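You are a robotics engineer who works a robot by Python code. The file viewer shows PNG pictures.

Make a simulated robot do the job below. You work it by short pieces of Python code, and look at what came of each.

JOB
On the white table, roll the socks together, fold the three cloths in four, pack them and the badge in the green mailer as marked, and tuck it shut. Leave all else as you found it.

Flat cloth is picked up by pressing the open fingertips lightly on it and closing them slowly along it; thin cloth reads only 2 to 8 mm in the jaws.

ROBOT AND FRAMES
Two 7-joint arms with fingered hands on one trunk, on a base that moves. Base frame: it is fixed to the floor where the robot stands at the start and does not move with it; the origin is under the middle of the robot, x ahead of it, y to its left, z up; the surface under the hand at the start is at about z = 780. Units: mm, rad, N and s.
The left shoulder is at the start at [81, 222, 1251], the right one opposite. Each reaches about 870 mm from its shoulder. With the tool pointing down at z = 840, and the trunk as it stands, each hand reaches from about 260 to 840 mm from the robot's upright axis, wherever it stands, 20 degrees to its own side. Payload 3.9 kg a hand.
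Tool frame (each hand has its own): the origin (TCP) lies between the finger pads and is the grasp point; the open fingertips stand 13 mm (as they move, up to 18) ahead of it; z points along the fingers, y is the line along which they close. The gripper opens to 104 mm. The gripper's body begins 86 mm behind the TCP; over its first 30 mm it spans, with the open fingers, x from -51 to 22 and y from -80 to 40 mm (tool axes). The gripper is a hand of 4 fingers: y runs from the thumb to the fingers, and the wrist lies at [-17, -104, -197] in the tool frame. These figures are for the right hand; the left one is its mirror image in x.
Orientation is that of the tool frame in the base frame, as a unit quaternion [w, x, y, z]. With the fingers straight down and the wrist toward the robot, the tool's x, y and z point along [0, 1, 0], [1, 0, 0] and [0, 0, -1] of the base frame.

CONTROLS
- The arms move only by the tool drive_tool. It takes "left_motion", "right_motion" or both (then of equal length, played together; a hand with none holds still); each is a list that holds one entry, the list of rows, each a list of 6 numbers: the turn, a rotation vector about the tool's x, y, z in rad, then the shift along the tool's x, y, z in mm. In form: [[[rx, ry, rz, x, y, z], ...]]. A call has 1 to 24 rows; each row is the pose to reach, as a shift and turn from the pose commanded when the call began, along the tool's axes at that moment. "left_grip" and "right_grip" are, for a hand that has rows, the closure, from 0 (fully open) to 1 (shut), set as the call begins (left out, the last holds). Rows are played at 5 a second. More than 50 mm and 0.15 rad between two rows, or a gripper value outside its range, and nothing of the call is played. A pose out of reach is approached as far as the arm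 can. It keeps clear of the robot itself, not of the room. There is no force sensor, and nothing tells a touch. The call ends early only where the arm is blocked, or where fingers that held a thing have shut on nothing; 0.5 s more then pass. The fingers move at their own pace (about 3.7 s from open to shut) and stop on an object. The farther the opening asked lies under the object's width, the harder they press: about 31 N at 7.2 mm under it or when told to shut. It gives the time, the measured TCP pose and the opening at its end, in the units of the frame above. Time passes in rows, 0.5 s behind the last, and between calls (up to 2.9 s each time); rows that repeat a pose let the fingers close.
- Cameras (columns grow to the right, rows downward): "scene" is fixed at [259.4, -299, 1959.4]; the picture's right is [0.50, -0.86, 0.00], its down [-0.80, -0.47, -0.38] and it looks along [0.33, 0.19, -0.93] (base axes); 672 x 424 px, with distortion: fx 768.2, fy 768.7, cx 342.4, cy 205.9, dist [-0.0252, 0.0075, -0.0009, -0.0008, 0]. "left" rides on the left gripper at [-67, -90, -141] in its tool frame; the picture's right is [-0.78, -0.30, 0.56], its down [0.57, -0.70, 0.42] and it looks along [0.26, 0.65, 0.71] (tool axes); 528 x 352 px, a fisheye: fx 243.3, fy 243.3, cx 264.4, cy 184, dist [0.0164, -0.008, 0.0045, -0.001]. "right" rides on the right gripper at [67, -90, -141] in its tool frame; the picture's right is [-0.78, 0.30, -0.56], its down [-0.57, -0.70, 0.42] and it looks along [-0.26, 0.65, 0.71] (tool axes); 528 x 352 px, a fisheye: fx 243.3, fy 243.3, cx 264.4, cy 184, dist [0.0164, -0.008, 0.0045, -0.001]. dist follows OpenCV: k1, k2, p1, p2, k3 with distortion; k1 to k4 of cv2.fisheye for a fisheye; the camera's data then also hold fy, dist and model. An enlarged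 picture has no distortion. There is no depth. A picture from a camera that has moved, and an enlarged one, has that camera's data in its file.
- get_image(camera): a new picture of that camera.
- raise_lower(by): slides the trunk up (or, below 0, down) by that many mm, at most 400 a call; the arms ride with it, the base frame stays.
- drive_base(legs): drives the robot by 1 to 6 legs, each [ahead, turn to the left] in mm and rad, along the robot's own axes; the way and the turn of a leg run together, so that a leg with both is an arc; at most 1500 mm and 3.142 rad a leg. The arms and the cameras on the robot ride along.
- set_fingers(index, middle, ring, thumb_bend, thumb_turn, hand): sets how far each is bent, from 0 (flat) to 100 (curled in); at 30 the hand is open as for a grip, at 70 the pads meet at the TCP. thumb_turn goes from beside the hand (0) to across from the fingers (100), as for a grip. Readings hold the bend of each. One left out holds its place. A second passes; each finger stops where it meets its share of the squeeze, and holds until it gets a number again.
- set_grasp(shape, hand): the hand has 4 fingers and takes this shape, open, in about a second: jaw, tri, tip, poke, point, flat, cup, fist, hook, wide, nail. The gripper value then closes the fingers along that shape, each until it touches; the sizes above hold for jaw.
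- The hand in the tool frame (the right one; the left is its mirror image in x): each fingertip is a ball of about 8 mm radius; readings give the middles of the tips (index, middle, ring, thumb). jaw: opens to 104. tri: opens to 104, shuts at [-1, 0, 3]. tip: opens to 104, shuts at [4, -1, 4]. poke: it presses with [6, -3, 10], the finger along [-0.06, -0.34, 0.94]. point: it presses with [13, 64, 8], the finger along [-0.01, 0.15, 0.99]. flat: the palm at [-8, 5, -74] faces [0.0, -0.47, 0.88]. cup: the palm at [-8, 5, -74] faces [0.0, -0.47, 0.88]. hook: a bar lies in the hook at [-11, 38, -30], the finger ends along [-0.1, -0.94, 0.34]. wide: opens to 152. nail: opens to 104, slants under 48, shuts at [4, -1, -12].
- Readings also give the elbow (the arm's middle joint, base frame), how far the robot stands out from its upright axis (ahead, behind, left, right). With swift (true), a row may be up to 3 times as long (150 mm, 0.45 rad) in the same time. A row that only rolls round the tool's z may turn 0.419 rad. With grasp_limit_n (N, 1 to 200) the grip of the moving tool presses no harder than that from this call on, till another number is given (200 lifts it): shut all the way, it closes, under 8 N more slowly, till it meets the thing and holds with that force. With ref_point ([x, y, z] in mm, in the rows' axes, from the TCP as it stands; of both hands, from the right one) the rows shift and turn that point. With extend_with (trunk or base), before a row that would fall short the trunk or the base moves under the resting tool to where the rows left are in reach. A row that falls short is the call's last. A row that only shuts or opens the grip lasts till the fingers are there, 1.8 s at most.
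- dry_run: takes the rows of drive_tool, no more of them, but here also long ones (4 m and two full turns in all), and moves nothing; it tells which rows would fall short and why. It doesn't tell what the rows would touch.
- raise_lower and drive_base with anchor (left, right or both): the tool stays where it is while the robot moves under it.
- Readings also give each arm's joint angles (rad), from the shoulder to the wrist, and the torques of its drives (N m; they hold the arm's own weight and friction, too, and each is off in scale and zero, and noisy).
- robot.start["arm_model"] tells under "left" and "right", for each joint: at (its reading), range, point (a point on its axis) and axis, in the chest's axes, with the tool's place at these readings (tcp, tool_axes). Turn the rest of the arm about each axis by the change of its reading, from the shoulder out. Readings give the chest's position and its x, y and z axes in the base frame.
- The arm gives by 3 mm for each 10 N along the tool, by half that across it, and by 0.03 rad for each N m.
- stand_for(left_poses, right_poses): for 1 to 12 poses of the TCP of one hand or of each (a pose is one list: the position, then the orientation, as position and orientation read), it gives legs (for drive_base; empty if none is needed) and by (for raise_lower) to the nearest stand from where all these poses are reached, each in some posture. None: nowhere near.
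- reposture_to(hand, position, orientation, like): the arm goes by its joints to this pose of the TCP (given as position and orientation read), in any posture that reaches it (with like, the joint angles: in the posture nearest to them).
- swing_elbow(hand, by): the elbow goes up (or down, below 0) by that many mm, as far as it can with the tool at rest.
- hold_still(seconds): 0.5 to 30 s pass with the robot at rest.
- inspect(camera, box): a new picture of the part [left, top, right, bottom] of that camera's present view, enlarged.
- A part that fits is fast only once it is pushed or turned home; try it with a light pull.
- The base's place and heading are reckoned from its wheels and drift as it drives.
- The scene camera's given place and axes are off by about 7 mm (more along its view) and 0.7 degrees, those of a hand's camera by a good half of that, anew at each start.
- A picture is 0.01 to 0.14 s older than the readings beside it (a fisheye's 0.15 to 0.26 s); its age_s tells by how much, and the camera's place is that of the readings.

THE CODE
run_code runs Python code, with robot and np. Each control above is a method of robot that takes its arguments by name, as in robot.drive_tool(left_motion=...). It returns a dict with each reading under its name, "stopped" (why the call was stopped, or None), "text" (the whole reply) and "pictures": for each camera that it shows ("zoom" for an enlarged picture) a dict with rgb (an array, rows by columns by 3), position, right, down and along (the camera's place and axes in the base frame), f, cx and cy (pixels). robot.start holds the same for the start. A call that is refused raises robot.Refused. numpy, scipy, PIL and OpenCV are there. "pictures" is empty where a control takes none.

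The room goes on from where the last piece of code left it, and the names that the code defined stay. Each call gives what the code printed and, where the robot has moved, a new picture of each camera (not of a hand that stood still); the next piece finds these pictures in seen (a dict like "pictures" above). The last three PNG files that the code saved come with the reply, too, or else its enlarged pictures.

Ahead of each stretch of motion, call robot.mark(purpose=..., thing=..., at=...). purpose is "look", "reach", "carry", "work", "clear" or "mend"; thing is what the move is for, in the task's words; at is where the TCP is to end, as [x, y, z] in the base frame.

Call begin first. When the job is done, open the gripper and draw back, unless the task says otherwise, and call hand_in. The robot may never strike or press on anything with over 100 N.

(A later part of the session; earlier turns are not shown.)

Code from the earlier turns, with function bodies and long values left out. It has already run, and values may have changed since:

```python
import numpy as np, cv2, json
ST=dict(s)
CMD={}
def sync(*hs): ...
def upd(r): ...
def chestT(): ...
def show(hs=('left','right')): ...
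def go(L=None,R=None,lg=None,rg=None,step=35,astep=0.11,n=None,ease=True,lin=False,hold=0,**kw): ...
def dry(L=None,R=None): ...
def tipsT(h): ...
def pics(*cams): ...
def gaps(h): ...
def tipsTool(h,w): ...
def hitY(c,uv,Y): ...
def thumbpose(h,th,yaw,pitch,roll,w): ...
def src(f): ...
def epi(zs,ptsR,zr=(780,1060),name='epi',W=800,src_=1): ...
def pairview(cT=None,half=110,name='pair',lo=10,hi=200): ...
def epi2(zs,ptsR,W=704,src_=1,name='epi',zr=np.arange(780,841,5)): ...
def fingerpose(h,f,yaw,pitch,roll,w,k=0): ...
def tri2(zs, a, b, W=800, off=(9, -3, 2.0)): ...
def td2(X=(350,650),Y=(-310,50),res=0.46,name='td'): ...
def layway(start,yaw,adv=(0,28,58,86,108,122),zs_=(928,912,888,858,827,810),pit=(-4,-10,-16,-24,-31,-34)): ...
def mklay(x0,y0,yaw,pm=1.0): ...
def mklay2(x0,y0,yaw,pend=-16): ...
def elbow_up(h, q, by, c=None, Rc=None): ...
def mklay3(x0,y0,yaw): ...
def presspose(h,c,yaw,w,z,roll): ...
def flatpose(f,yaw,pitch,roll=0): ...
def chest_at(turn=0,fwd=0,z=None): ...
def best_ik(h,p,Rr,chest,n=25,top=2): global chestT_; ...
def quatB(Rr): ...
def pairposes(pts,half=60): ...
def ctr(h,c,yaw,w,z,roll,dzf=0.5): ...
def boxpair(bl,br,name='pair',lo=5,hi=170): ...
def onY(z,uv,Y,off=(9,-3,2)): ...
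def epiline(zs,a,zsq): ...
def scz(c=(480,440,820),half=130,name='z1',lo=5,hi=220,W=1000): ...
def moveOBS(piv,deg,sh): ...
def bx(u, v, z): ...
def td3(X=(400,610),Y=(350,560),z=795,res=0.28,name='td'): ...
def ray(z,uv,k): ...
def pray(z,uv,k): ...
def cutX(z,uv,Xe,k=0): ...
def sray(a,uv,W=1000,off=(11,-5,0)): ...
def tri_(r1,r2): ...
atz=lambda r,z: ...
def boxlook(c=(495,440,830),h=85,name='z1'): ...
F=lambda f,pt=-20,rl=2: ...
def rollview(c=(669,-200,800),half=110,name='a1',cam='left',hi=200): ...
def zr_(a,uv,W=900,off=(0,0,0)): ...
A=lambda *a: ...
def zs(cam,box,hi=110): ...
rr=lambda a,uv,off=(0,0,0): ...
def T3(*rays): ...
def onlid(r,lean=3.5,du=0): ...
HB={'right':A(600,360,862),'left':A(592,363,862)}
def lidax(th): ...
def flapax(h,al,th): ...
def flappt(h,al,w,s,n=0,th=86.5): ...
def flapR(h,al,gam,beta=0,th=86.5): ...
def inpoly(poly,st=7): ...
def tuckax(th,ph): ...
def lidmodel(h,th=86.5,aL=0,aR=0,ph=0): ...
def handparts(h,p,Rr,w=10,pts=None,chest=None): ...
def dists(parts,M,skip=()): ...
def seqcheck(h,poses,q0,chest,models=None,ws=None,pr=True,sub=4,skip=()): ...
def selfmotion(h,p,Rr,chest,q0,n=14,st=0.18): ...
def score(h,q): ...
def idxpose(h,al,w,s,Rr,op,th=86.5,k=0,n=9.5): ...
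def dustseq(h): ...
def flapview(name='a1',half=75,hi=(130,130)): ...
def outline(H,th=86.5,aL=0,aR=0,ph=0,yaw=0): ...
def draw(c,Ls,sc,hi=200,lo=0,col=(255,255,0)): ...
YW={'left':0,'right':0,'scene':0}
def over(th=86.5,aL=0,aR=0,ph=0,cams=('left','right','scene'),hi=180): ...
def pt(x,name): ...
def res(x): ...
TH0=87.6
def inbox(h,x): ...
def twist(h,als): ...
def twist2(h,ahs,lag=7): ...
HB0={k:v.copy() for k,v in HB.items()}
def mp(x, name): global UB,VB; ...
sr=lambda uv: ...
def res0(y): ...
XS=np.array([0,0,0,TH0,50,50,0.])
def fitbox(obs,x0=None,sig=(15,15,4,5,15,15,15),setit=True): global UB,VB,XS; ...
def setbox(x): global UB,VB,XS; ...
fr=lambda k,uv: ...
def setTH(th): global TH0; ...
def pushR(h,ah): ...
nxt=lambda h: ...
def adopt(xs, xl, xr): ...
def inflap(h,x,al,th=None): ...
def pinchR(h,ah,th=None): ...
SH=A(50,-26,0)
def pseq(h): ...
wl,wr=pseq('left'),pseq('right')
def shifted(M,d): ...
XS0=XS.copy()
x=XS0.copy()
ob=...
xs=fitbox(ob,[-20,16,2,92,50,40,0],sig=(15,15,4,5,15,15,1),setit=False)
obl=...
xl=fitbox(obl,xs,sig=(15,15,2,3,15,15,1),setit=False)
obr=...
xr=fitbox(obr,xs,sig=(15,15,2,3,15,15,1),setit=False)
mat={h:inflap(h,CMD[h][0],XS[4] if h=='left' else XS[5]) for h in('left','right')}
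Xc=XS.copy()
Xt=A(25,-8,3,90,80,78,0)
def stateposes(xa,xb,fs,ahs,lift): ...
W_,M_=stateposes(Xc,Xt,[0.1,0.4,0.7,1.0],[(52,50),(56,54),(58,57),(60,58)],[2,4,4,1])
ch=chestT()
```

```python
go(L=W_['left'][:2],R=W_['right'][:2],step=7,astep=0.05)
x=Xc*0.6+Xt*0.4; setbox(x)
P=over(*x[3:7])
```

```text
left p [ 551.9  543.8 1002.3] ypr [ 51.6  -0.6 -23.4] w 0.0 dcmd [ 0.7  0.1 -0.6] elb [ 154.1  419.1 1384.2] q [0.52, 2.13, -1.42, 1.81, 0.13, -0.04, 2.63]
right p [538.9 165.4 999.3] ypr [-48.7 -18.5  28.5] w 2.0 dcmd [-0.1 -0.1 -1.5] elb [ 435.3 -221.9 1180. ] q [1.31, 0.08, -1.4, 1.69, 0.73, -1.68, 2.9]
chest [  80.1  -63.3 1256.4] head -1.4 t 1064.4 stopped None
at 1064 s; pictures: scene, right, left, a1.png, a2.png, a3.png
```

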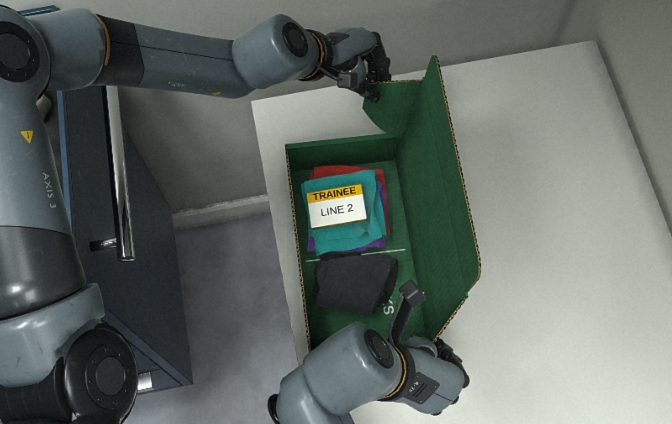

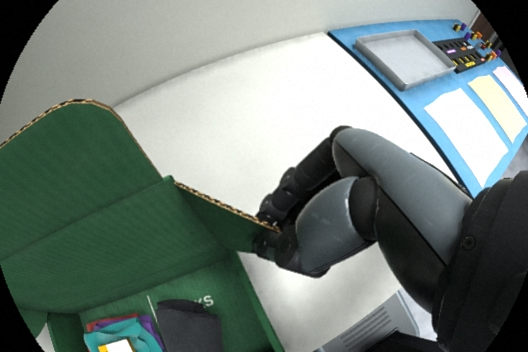

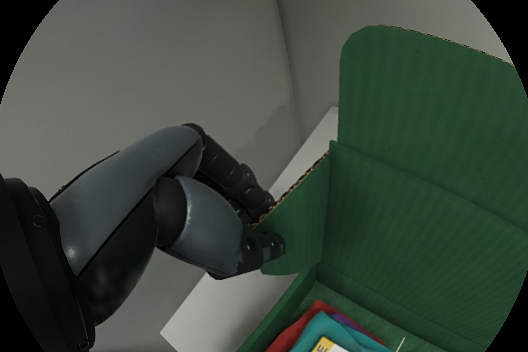

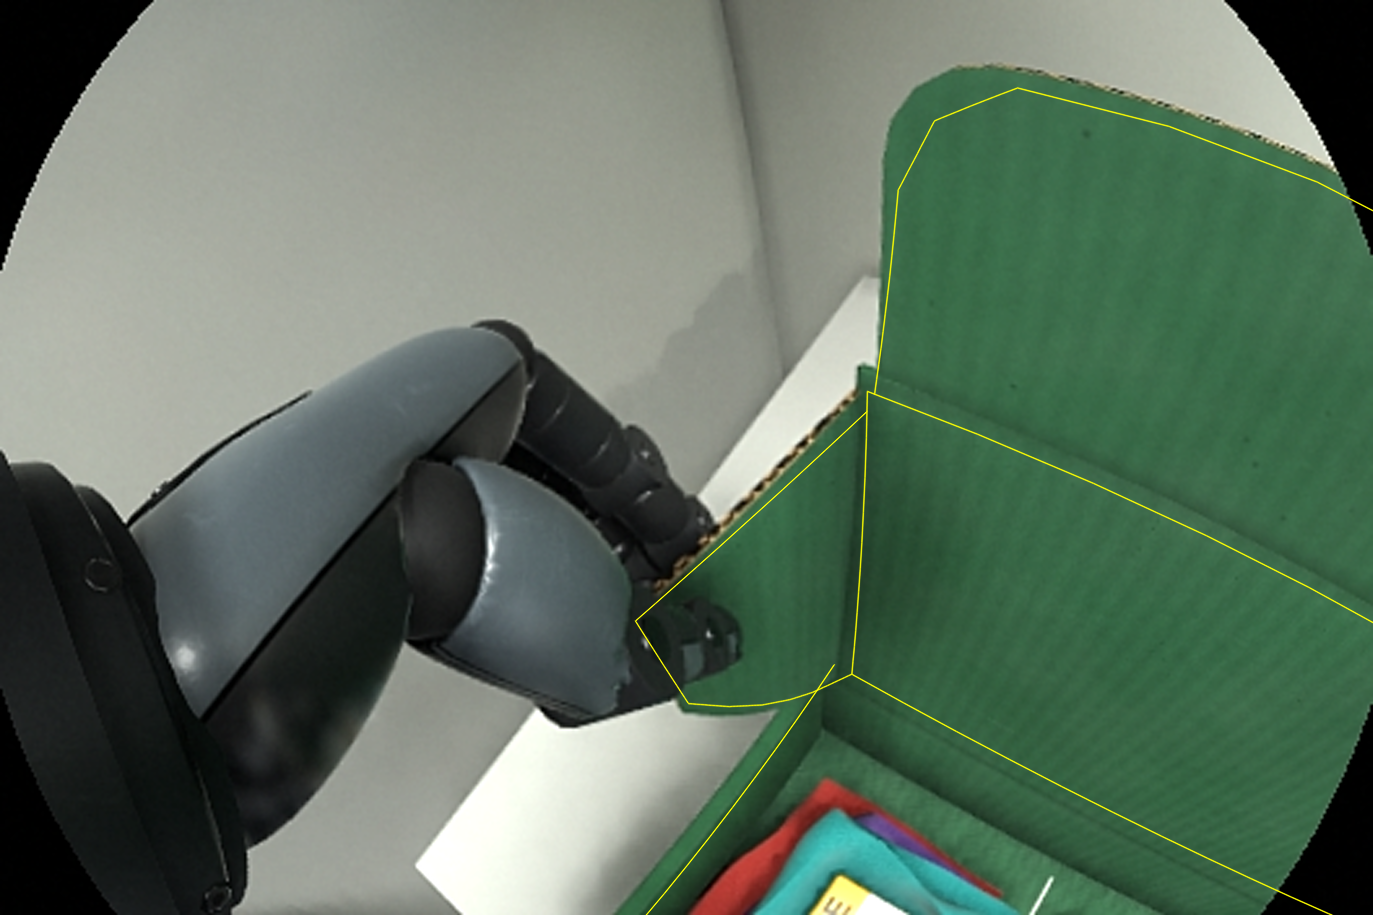

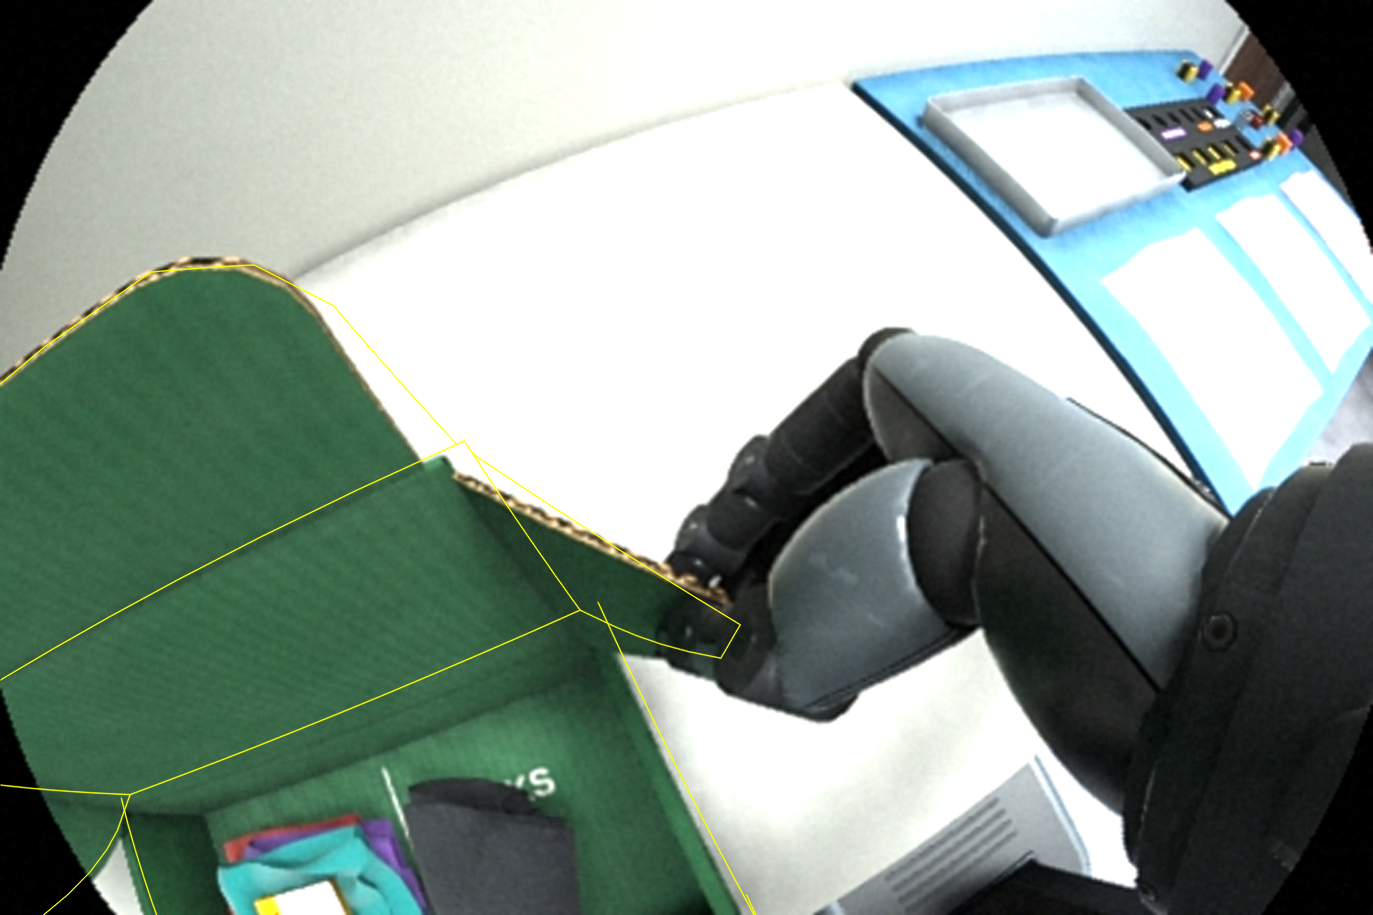

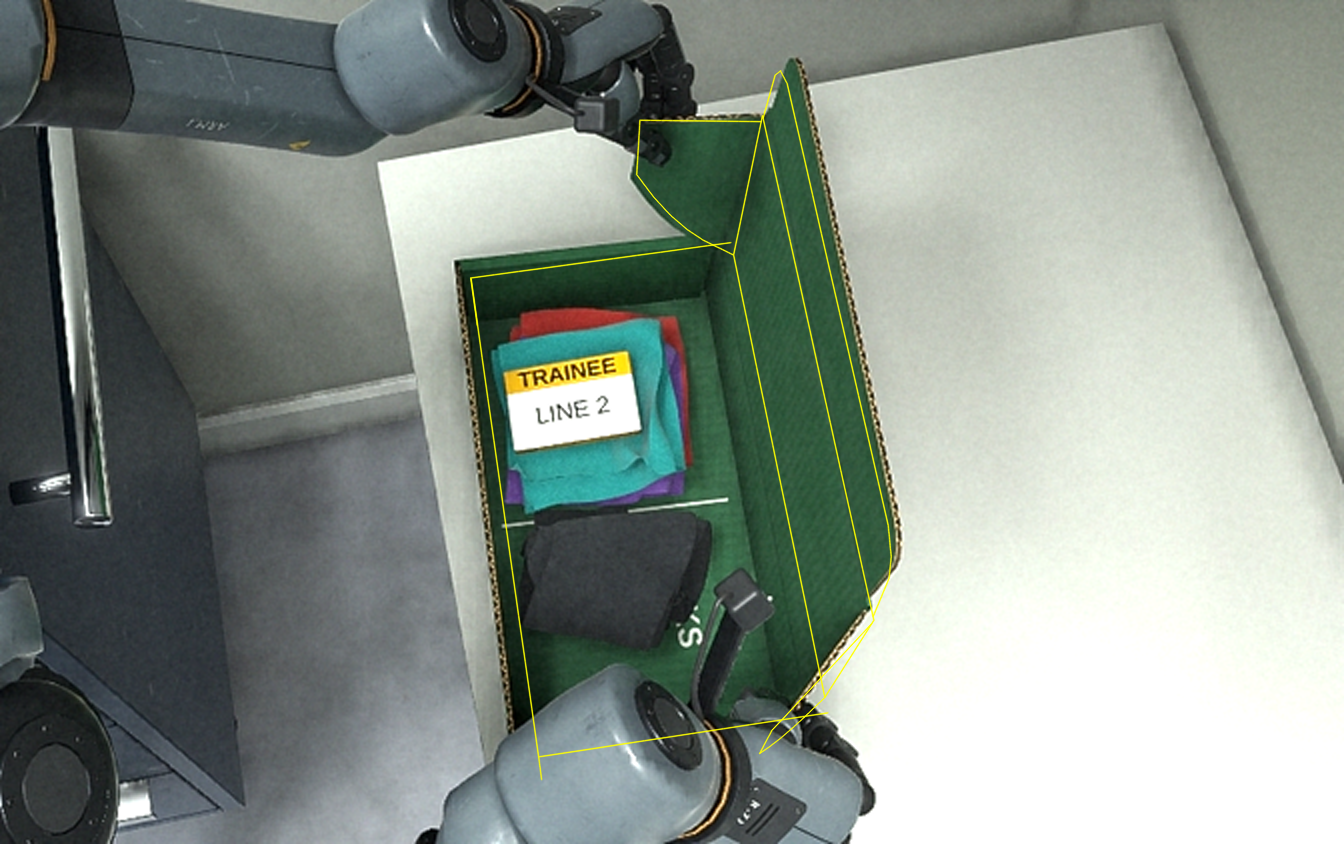

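```python
ob=[('scene',n,sr(uv)) for n,uv in [('Lwallf',(454,261)),('Rcrease',(867,607)),('Ldlow',(631,177)),('Lnotch',(764,117)),('Llinef',(503,525)),('Llineb',(728,499)),('Lfloorb',(705,296)),('Ltop',(799,62))]]
xs=fitbox(ob,[-16,13,0,97,70,50,0],sig=(15,15,4,5,15,15,1),setit=False)
obl=[('left',n,fr('left',uv)) for n,uv in [('Lnotch',(857,390)),('Lcrease',(859,366)),('Lside',(884,160)),('Lfloorb',(822,729)),('Ldlow',(681,711)),('Llineb',(1053,878))]]
xl=fitbox(obl,xs,sig=(15,15,2,3,15,15,1),setit=False)
obr=[('right',n,fr('right',uv)) for n,uv in [('Rnotch',(454,474)),('Rcrease',(446,457)),('Rfloorb',(606,677)),('Lfloorb',(206,817)),('Llineb',(385,769)),('Rwallb',(617,654))]]
xr=fitbox(obr,xs,sig=(15,15,2,3,15,15,1),setit=False)
adopt(xs,xl,xr); sync()
for h in('left','right'):
    best=min(np.arange(30,100,0.5),key=lambda a:abs(inflap(h,(tipsT(h)[0]+tipsT(h)[3])/2,a)[2])); print(h,best,[inflap(h,t,best) for t in tipsT(h)]); XS[4 if h=='left' else 5]=best
```

```text
dx dy yaw th aL aR ph [-15.5  12.1   0.6  95.7  79.1  50.    0.4] [('s:Lwallf', 0.8), ('s:Rcrease', 1.5), ('s:Ldlow', 1.5), ('s:Lnotch', 2.5), ('s:Llinef', 0.2), ('s:Llineb', 0.7), ('s:Lfloorb', 1.2), ('s:Ltop', 2.3)]
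dx dy yaw th aL aR ph [-15.3  10.8   0.8  96.5  75.8  50.    0.6] [('l:Lnotch', 0.8), ('l:Lcrease', 0.7), ('l:Lside', 0.8), ('l:Lfloorb', 0.9), ('l:Ldlow', 0.6), ('l:Llineb', 0.3)]
dx dy yaw th aL aR ph [-20.6  12.5   0.1  98.   79.1  50.    0.4] [('r:Rnotch', 1.5), ('r:Rcrease', 1.3), ('r:Rfloorb', 0.8), ('r:Lfloorb', 1.6), ('r:Llineb', 1.9), ('r:Rwallb', 2.0)]
[-15.5  12.1   0.5  95.7  79.1  50.    0.4] {'right': array([584., 365., 862.]), 'left': array([577., 361., 864.]), 'scene': array([587., 378., 855.])} {'left': 0, 'right': 0, 'scene': np.float64(1.7211653189722915)}
left 71.5 [[49.0, 133.0, 7.0], [67.0, 126.0, 8.0], [85.0, 120.0, 8.0], [60.0, 131.0, -7.0]]
right 45.5 [[49.0, 133.0, 7.0], [66.0, 124.0, 7.0], [82.0, 119.0, 1.0], [58.0, 135.0, -8.0]]
at 1064 s; pictures: none, as the robot has not moved
```

```python
XS[4]=73; setbox(XS)
mat={h:inflap(h,CMD[h][0],XS[4] if h=='left' else XS[5]) for h in('left','right')}; print(mat)
Xc=XS.copy(); Xt=XS.copy(); Xt[3:6]=[90,85,84]
W_,M_=stateposes(Xc,Xt,[0.33,0.66,1.0],[(59,56),(60,58),(60,58)],[0,0,0])
ch=chestT()
for h in W_: seqcheck(h,W_[h],ST[h+'_joint angles'],ch,M_[h],[5,7,10],skip=('index','middle','thumbtip'))
t=dry(L=W_['left'],R=W_['right'])
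if 'every row' in t:
    go(L=W_['left'],R=W_['right'],step=8,astep=0.05)
    setbox(Xt); setTH(90)
    P=over(*Xt[3:7])
```

```text
{'left': [60.0, 133.0, 2.0], 'right': [58.0, 134.0, 3.0]}
0 [ 546.  539. 1001.] [ 53.  -2. -24.] err 0 mg 0.36 7 [0.42, 2.15, -1.34, 1.84, 0.18, -0.04, 2.64] {'dustL': (5, 'thumb2')}
1 [540. 535. 999.] [ 54.  -1. -23.] err 0 mg 0.33 7 [0.51, 2.16, -1.43, 1.88, 0.12, -0.09, 2.67] {'dustL': (6, 'thumb2')}
2 [534. 531. 997.] [ 54.  -0. -23.] err 0 mg 0.29 7 [0.61, 2.17, -1.53, 1.9, 0.05, -0.12, 2.71] {'lid': (38, 'index2'), 'dustL': (6, 'thumb2')}
0 [526. 178. 999.] [-52. -20.  30.] err 0 mg 0.03 7 [1.29, 0.02, -1.39, 1.66, 0.71, -1.72, 2.97] {'dustR': (1, 'thumb2')}
1 [517. 191. 998.] [-54. -19.  29.] err 0 mg 0.03 7 [1.26, -0.07, -1.37, 1.59, 0.67, -1.78, 2.97] {'lid': (39, 'index2'), 'dustR': (0, 'thumb2')}
2 [511. 205. 996.] [-54. -18.  28.] err 0 mg 0.03 7 [1.28, -0.13, -1.38, 1.52, 0.67, -1.79, 2.97] {'lid': (32, 'index2'), 'dustR': (-1, 'thumb2')}
every row is in reach
left fingertips at the last pose, as now bent (base frame): [[760.0, -60.0, 994.0], [754.0, -42.0, 988.0], [748.0, -25.0, 984.0], [742.0, -54.0, 993.0]]
right fingertips at the last pose, as now bent (base frame): [[501.0, -252.0, 994.0], [485.0, -248.0, 986.0], [470.0, -237.0, 982.0], [497.0, -236.0, 997.0]]
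left p [534.1 530.9 998.2] ypr [ 55.   -0.1 -23. ] w 1.0 dcmd [-0.1 -0.   1.2] elb [ 142.4  414.8 1391. ] q [0.59, 2.18, -1.52, 1.91, 0.08, -0.13, 2.7]
right p [511.  203.6 998.1] ypr [-55.2 -17.6  28.8] w 0.1 dcmd [ 0.4 -1.9  2.1] elb [ 413.9 -167.3 1175.9] q [1.33, -0.12, -1.4, 1.53, 0.73, -1.77, 3.02]
chest [  79.9  -63.8 1256.4] head -1.4 t 1066.5 stopped None
at 1066 s; pictures: scene, right, left, a1.png, a2.png, a3.png
```

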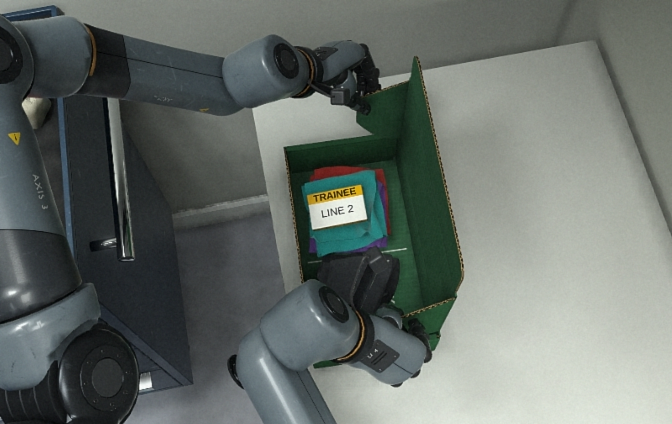

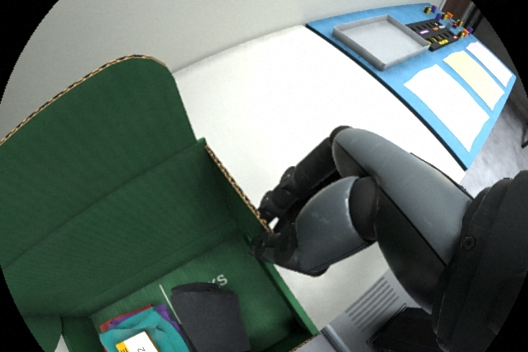

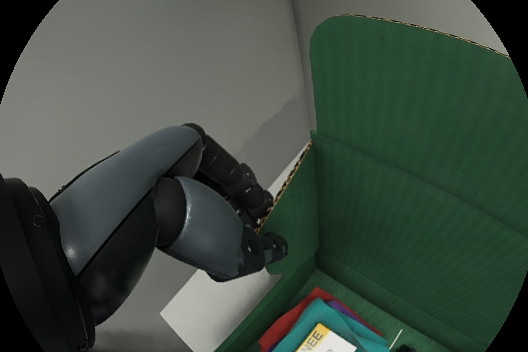

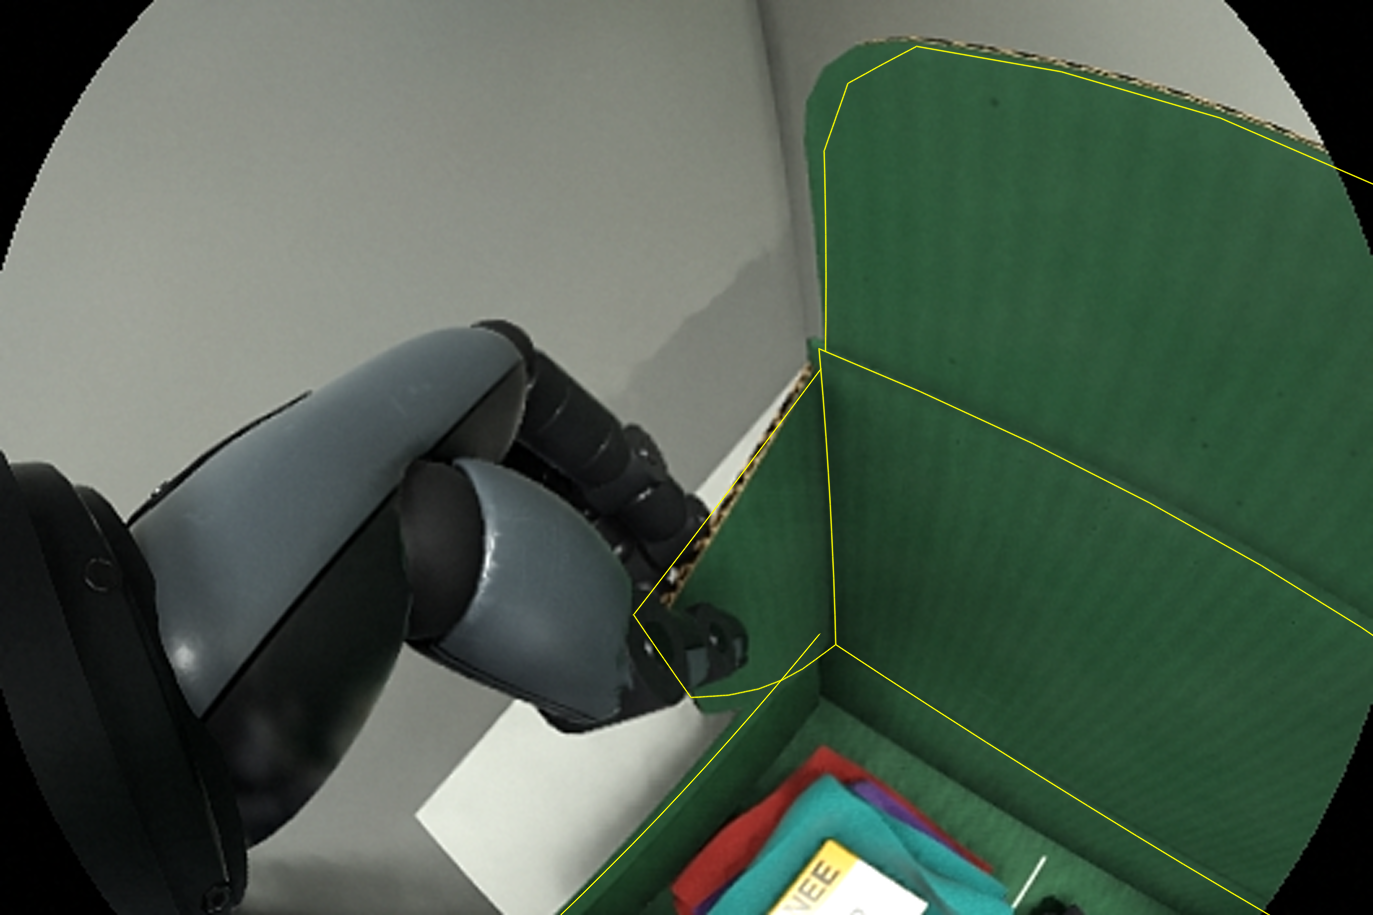

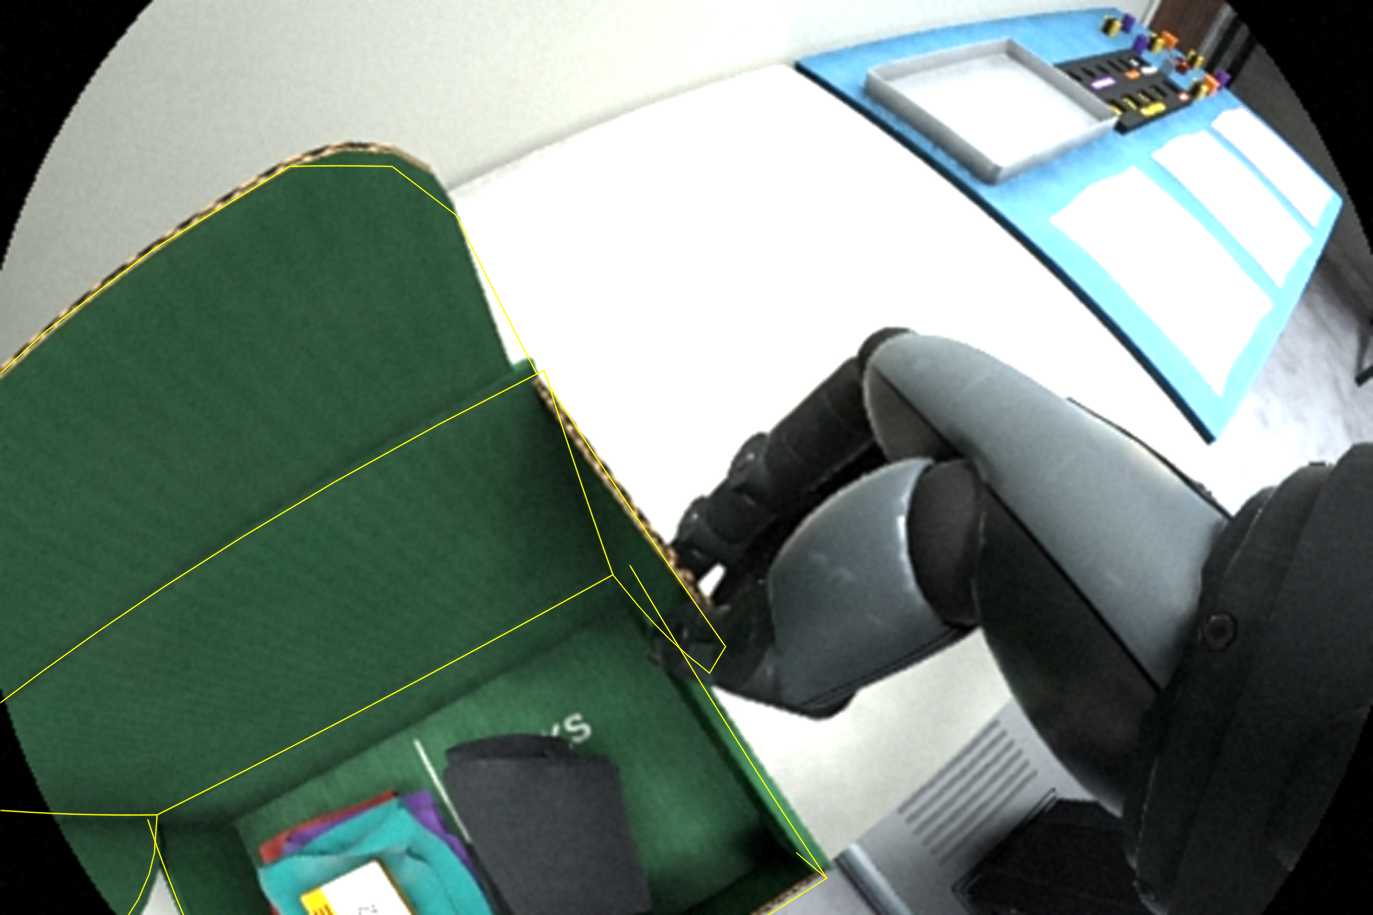

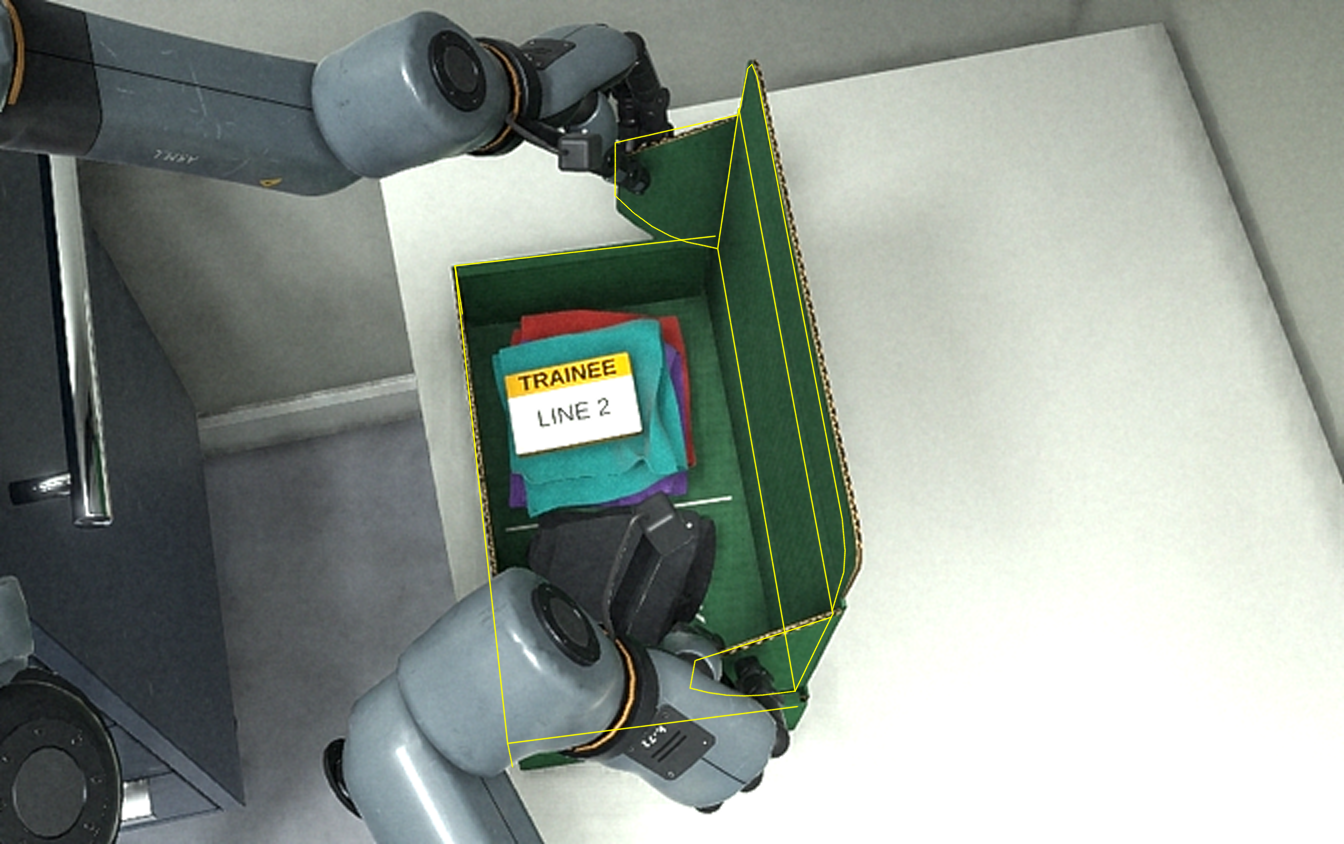

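```python
for h in('left','right'): upd(robot.set_fingers(thumb_bend=38,hand=h))
sync(); show()
ob_=None
P=pics('left','right','scene')
for h in('left','right'): print(h,[inflap(h,t,88) for t in tipsT(h)], np.round((tipsT(h)-CMD[h][0])@CMD[h][1]).tolist())
P=over(90,88,86,0)
```

```text
left p [534.7 528.6 995.5] ypr [ 54.2  -0.7 -23. ] w 50.2 dcmd [0. 0. 0.] elb [ 143.   415.5 1389.9] q [0.6, 2.17, -1.52, 1.91, 0.07, -0.12, 2.7]
right p [512.1 206.4 995.4] ypr [-54.5 -17.7  28.9] w 35.3 dcmd [0. 0. 0.] elb [ 414.2 -167.1 1175.8] q [1.33, -0.12, -1.4, 1.52, 0.73, -1.76, 3.01]
chest [  80.7  -63.2 1256.3] head -1.4 t 1069.1 stopped None
left [[44.0, 128.0, 7.0], [65.0, 125.0, 10.0], [82.0, 120.0, 13.0], [86.0, 128.0, -43.0]] [[-8.0, 13.0, 7.0], [11.0, 5.0, 3.0], [29.0, 0.0, 0.0], [4.0, -51.0, 3.0]]
right [[45.0, 131.0, 3.0], [62.0, 124.0, 11.0], [78.0, 120.0, 16.0], [84.0, 141.0, -27.0]] [[8.0, 7.0, 4.0], [-12.0, 6.0, 3.0], [-29.0, 0.0, 0.0], [-5.0, -41.0, 3.0]]
at 1069 s; pictures: scene, right, left, a1.png, a2.png, a3.png
```

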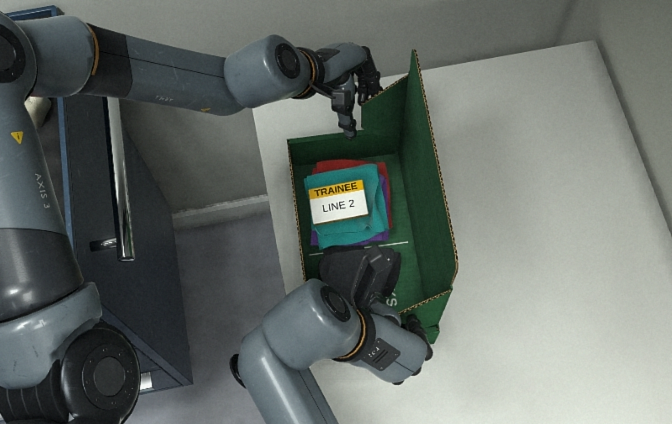

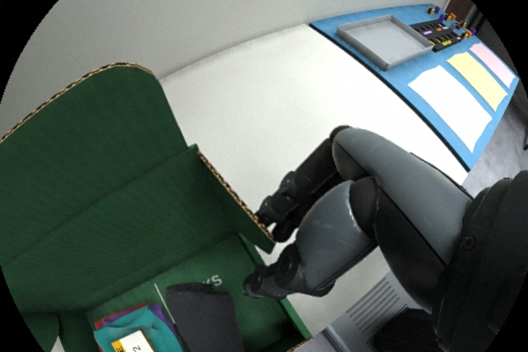

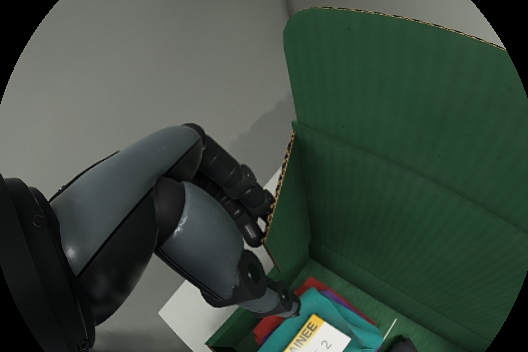

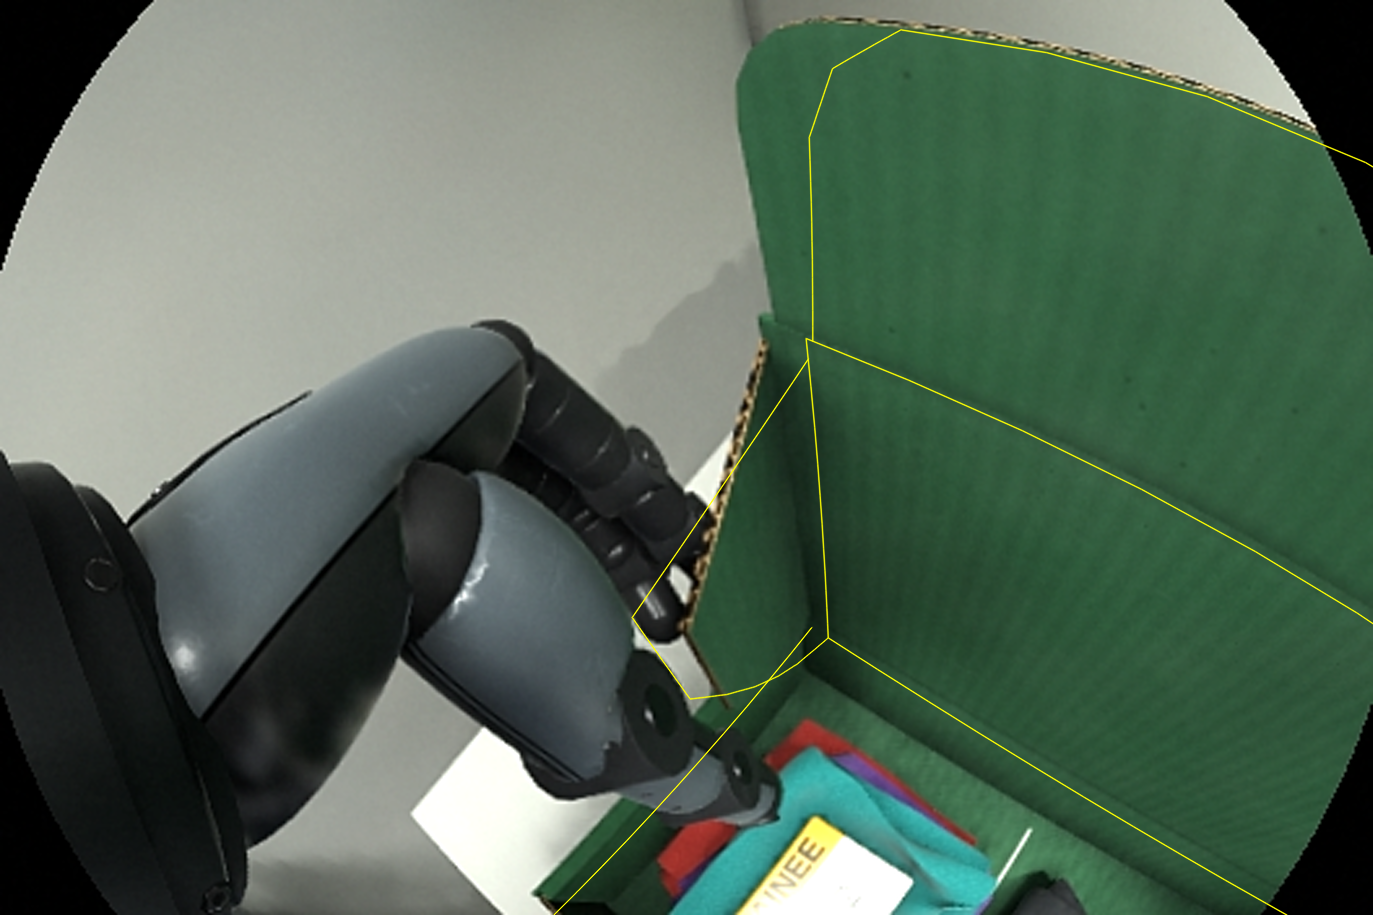

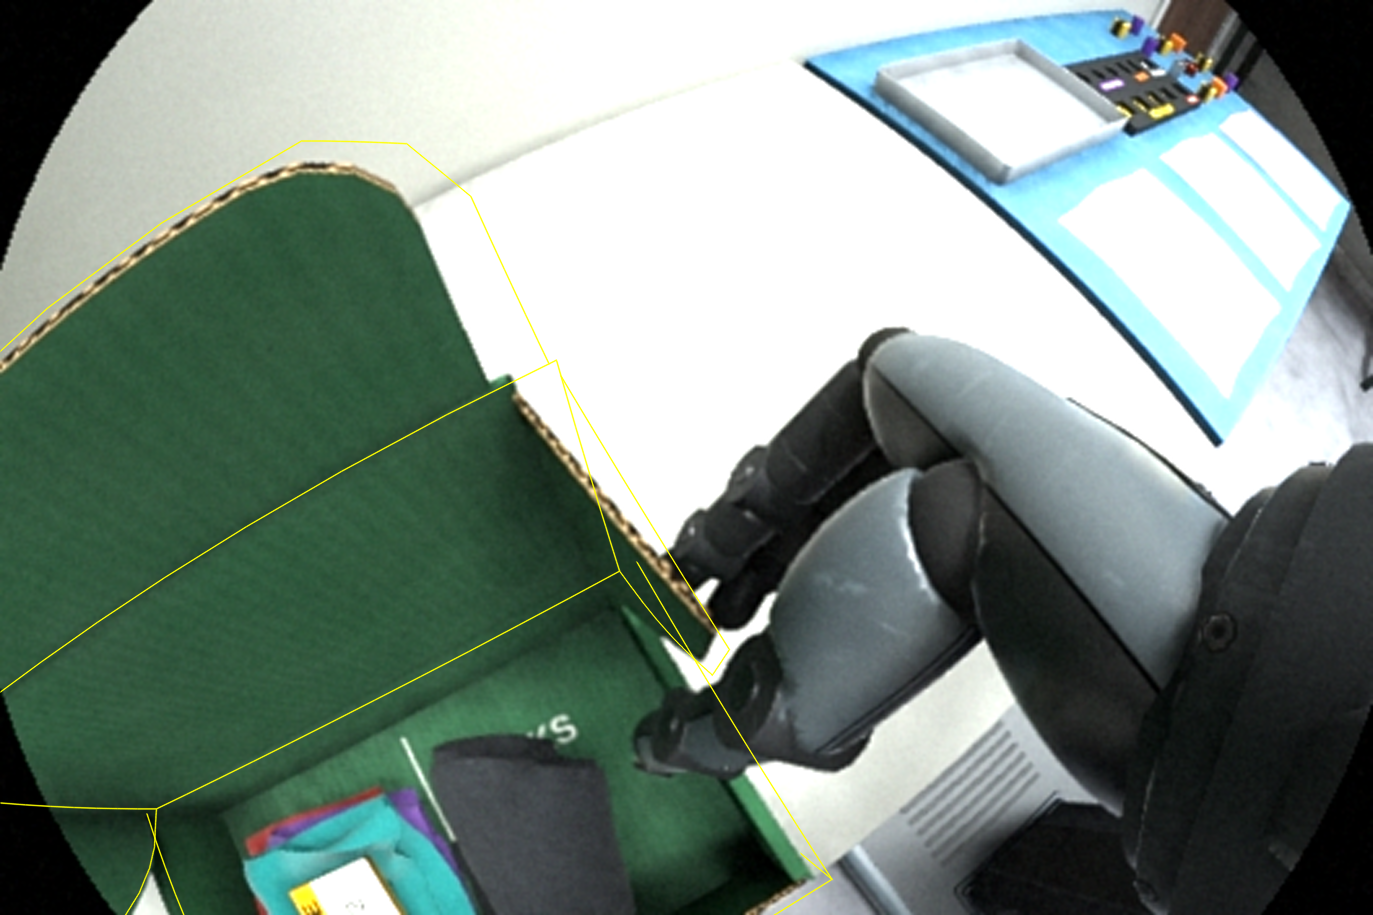

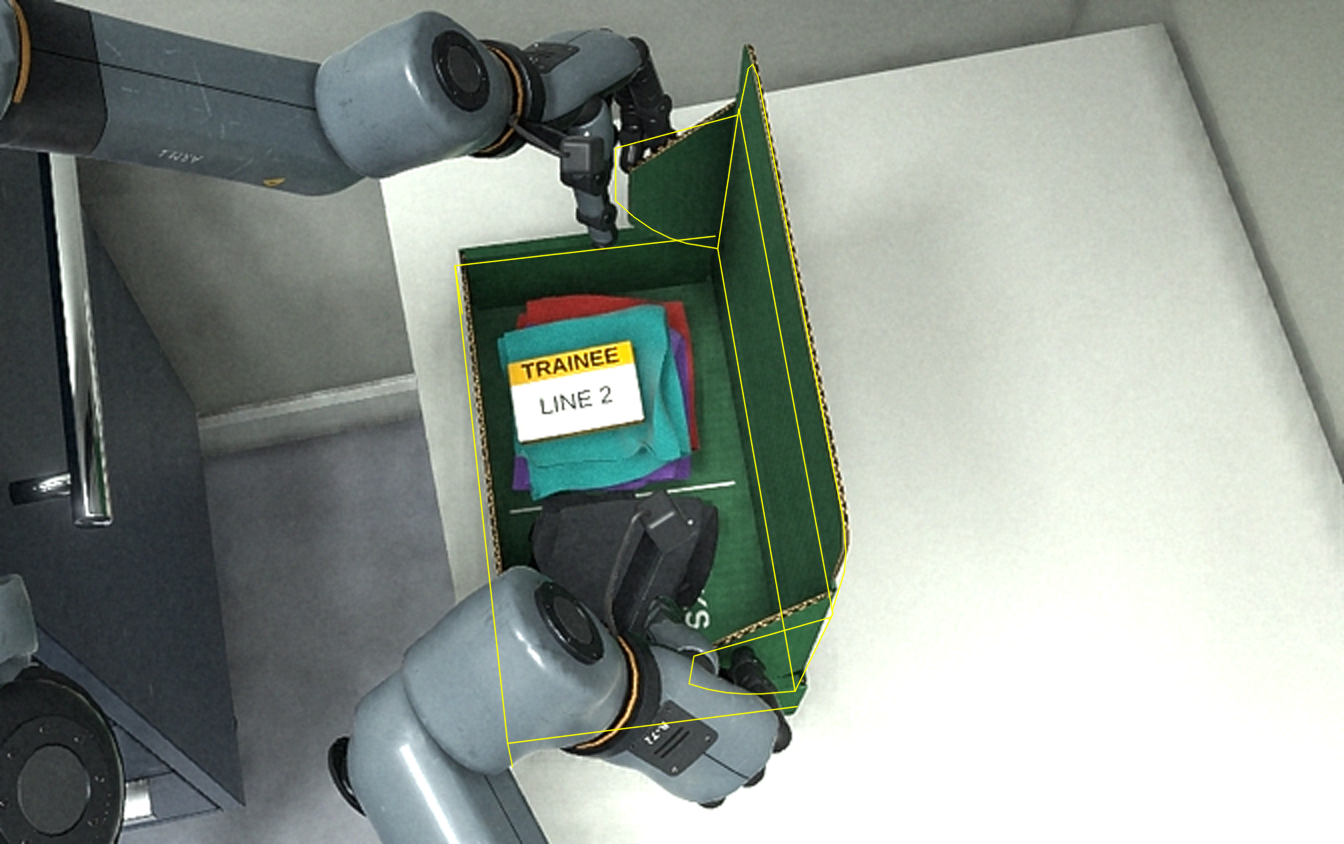

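```python
ob=[('scene',n,sr(uv)) for n,uv in [('Lwallf',(459,250)),('Rcrease',(836,588)),('Ldtop',(631,170)),('Lnotch',(736,102)),('Llinef',(511,511)),('Llineb',(735,484)),('Lfloorb',(710,280)),('Ltop',(753,50))]]
xs=fitbox(ob,[-12,24,0,89,105,85,0],sig=(15,15,4,5,15,15,1),setit=False)
obl=[('left',n,fr('left',uv)) for n,uv in [('Lnotch',(765,341)),('Lcrease',(763,316)),('Lside',(738,110)),('Lfloorb',(806,668)),('Ldlow',(728,708)),('Ldtop',(686,628)),('Llineb',(1030,830)),('Lwallf',(532,893))]]
xl=fitbox(obl,xs,sig=(15,15,2,3,15,15,1),setit=False)
obr=[('right',n,fr('right',uv)) for n,uv in [('Rnotch',(514,395)),('Rcrease',(510,377)),('Rdtop',(717,634)),('Rdlow',(702,660)),('Lfloorb',(221,812)),('Llineb',(403,738)),('Rwallf',(818,877))]]
xr=fitbox(obr,xs,sig=(15,15,2,3,15,15,1),setit=False)
xs[4]=xl[4]; xs[5]=xr[5]; adopt(xs,xl,xr)
for h,a in(('left',XS[4]),('right',XS[5])): print(h,[inflap(h,t,a) for t in tipsT(h)])
```

```text
dx dy yaw th aL aR ph [ -8.5  23.2   1.1  89.1 110.   85.    0.1] [('s:Lwallf', 0.2), ('s:Rcrease', 1.7), ('s:Ldtop', 0.6), ('s:Lnotch', 2.2), ('s:Llinef', 0.4), ('s:Llineb', 1.0), ('s:Lfloorb', 0.5), ('s:Ltop', 1.8)]
dx dy yaw th aL aR ph [-10.3  25.8   1.   89.7 109.1  85.    0.2] [('l:Lnotch', 1.6), ('l:Lcrease', 0.9), ('l:Lside', 1.6), ('l:Lfloorb', 1.3), ('l:Ldlow', 0.0), ('l:Ldtop', 0.2), ('l:Llineb', 0.3), ('l:Lwallf', 1.0)]
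dx dy yaw th aL aR ph [-11.8  24.    1.7  88.6 110.   77.8   0.1] [('r:Rnotch', 1.7), ('r:Rcrease', 1.0), ('r:Rdtop', 0.5), ('r:Rdlow', 0.7), ('r:Lfloorb', 1.7), ('r:Llineb', 1.4), ('r:Rwallf', 1.5)]
[ -8.5  23.2   1.3  89.1 109.1  77.8   0.1] {'right': array([588., 377., 862.]), 'left': array([585., 374., 864.]), 'scene': array([594., 390., 855.])} {'left': 0, 'right': 0, 'scene': np.float64(1.5224840866958913)}
left [[45.0, 129.0, 11.0], [64.0, 126.0, 21.0], [78.0, 122.0, 31.0], [102.0, 129.0, -21.0]]
right [[50.0, 132.0, 6.0], [68.0, 125.0, 11.0], [85.0, 121.0, 12.0], [82.0, 142.0, -31.0]]
at 1069 s; pictures: none, as the robot has not moved
```

```python
def edge_alpha(cam,h,r):
    best=[]
    for a in np.arange(0,170,0.5):
        x=XS.copy(); x[2]+=YW[cam]; x[4 if h=='left' else 5]=a; S=h[0].upper()
        p1,p2=HB0[cam]+mp(x,S+'notch'),HB0[cam]+mp(x,S+'dtop'); Pp=np.linspace(p1,p2,40)[8:]
        best.append((np.linalg.norm(np.cross(Pp-r[0],r[1]),axis=1).min().round(1),a))
    return min(best)
print(edge_alpha('scene','right',sr((720,641))))
TT_={h:(tipsT(h)-CMD[h][0])@CMD[h][1] for h in('left','right')}
def ipose(h,al,w,s,Rr,n=9.5,th=None): return flappt(h,al,w,s,n,th or TH0)-Rr@TT_[h][0],Rr
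RL=lambda ah,g=24: flapR('left',ah,g,0); RR=lambda ah,g=28,b=-16: flapR('right',ah,g,b)
wl=[ipose('left',a,w,129,RL(ah)) for a,w,ah in((115,45,60),(122,44.5,60),(129,44,60))]
wr=[ipose('right',a,w,132,RR(ah,28,b),n=7) for a,w,ah,b in((95,48,54,-17),(111,46,50,-15),(127,44,48,-13))]
ch=chestT()
for h,w,als in(('left',wl,(115,122,129)),('right',wr,(95,111,127))): seqcheck(h,w,ST[h+'_joint angles'],ch,[lidmodel(h,TH0,a,a,0) for a in als],[3]*3,skip=('thumbtip','thumb2'))
t=dry(L=wl,R=wr)
```

```text
(np.float64(0.4), np.float64(80.5))
0 [536. 523. 995.] [ 55.   0. -25.] err 0 mg 0.22 7 [0.76, 2.17, -1.68, 1.92, -0.04, -0.14, 2.78] {'lid': (34, 'index2'), 'dustL': (0, 'index')}
1 [537. 517. 995.] [ 55.   0. -25.] err 0 mg 0.23 7 [0.74, 2.17, -1.65, 1.94, -0.02, -0.16, 2.77] {'lid': (32, 'index2'), 'dustL': (0, 'index'), 'tuck': (38, 'index2')}
2 [539. 512. 995.] [ 55.   0. -25.] err 0 mg 0.24 7 [0.72, 2.17, -1.63, 1.95, -0.0, -0.18, 2.76] {'lid': (29, 'index2'), 'dustL': (1, 'index'), 'tuck': (35, 'index2')}
0 [512. 219. 995.] [-51. -14.  30.] err 0 mg 0.04 7 [1.37, -0.16, -1.44, 1.48, 0.71, -1.73, 2.97] {'lid': (33, 'index2'), 'dustR': (1, 'index')}
1 [516. 231. 995.] [-48. -13.  29.] err 0 mg 0.1 7 [1.4, -0.19, -1.45, 1.42, 0.72, -1.7, 2.91] {'lid': (25, 'index2'), 'dustR': (-1, 'index'), 'tuck': (36, 'index2')}
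2 [523. 241. 995.] [-47. -11.  29.] err 0 mg 0.14 7 [1.43, -0.23, -1.46, 1.34, 0.72, -1.67, 2.87] {'lid': (16, 'index2'), 'dustR': (-1, 'index'), 'tuck': (26, 'index2')}
every row is in reach
left fingertips at the last pose, as now bent (base frame): [[755.0, -74.0, 993.0], [745.0, -57.0, 987.0], [739.0, -39.0, 983.0], [690.0, -69.0, 990.0]]
right fingertips at the last pose, as now bent (base frame): [[536.0, -238.0, 992.0], [519.0, -235.0, 985.0], [502.0, -227.0, 980.0], [528.0, -186.0, 997.0]]
at 1069 s; pictures: scene
```

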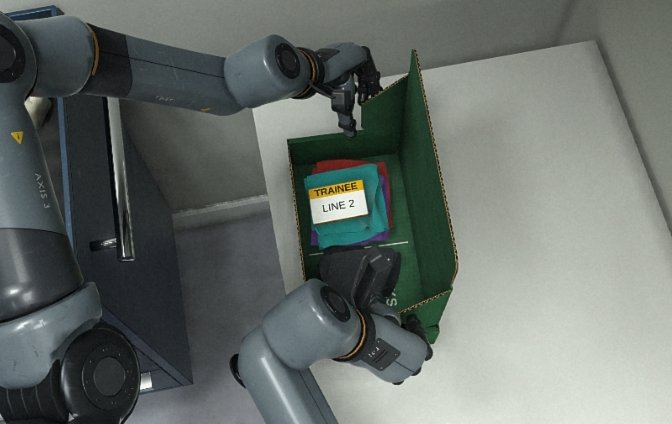

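```python
go(L=wl,R=wr,step=8,astep=0.05)
P=over(TH0,129,127,0)
```

```text
left p [539.6 512.2 994.5] ypr [ 54.9   0.8 -24.8] w 52.8 dcmd [ 0.1 -0.1 -0.6] elb [ 132.4  418.5 1380.1] q [0.84, 2.17, -1.73, 1.97, 0.06, -0.2, 2.66]
right p [522.3 241.4 994.7] ypr [-46.4 -10.8  29. ] w 41.2 dcmd [-1.2  0.4 -0. ] elb [ 409.8 -129.9 1229.1] q [1.58, -0.2, -1.53, 1.37, 0.89, -1.6, 2.94]
chest [  80.8  -63.1 1255.4] head -1.4 t 1070.9 stopped None
at 1071 s; pictures: scene, right, left, a1.png, a2.png, a3.png
```

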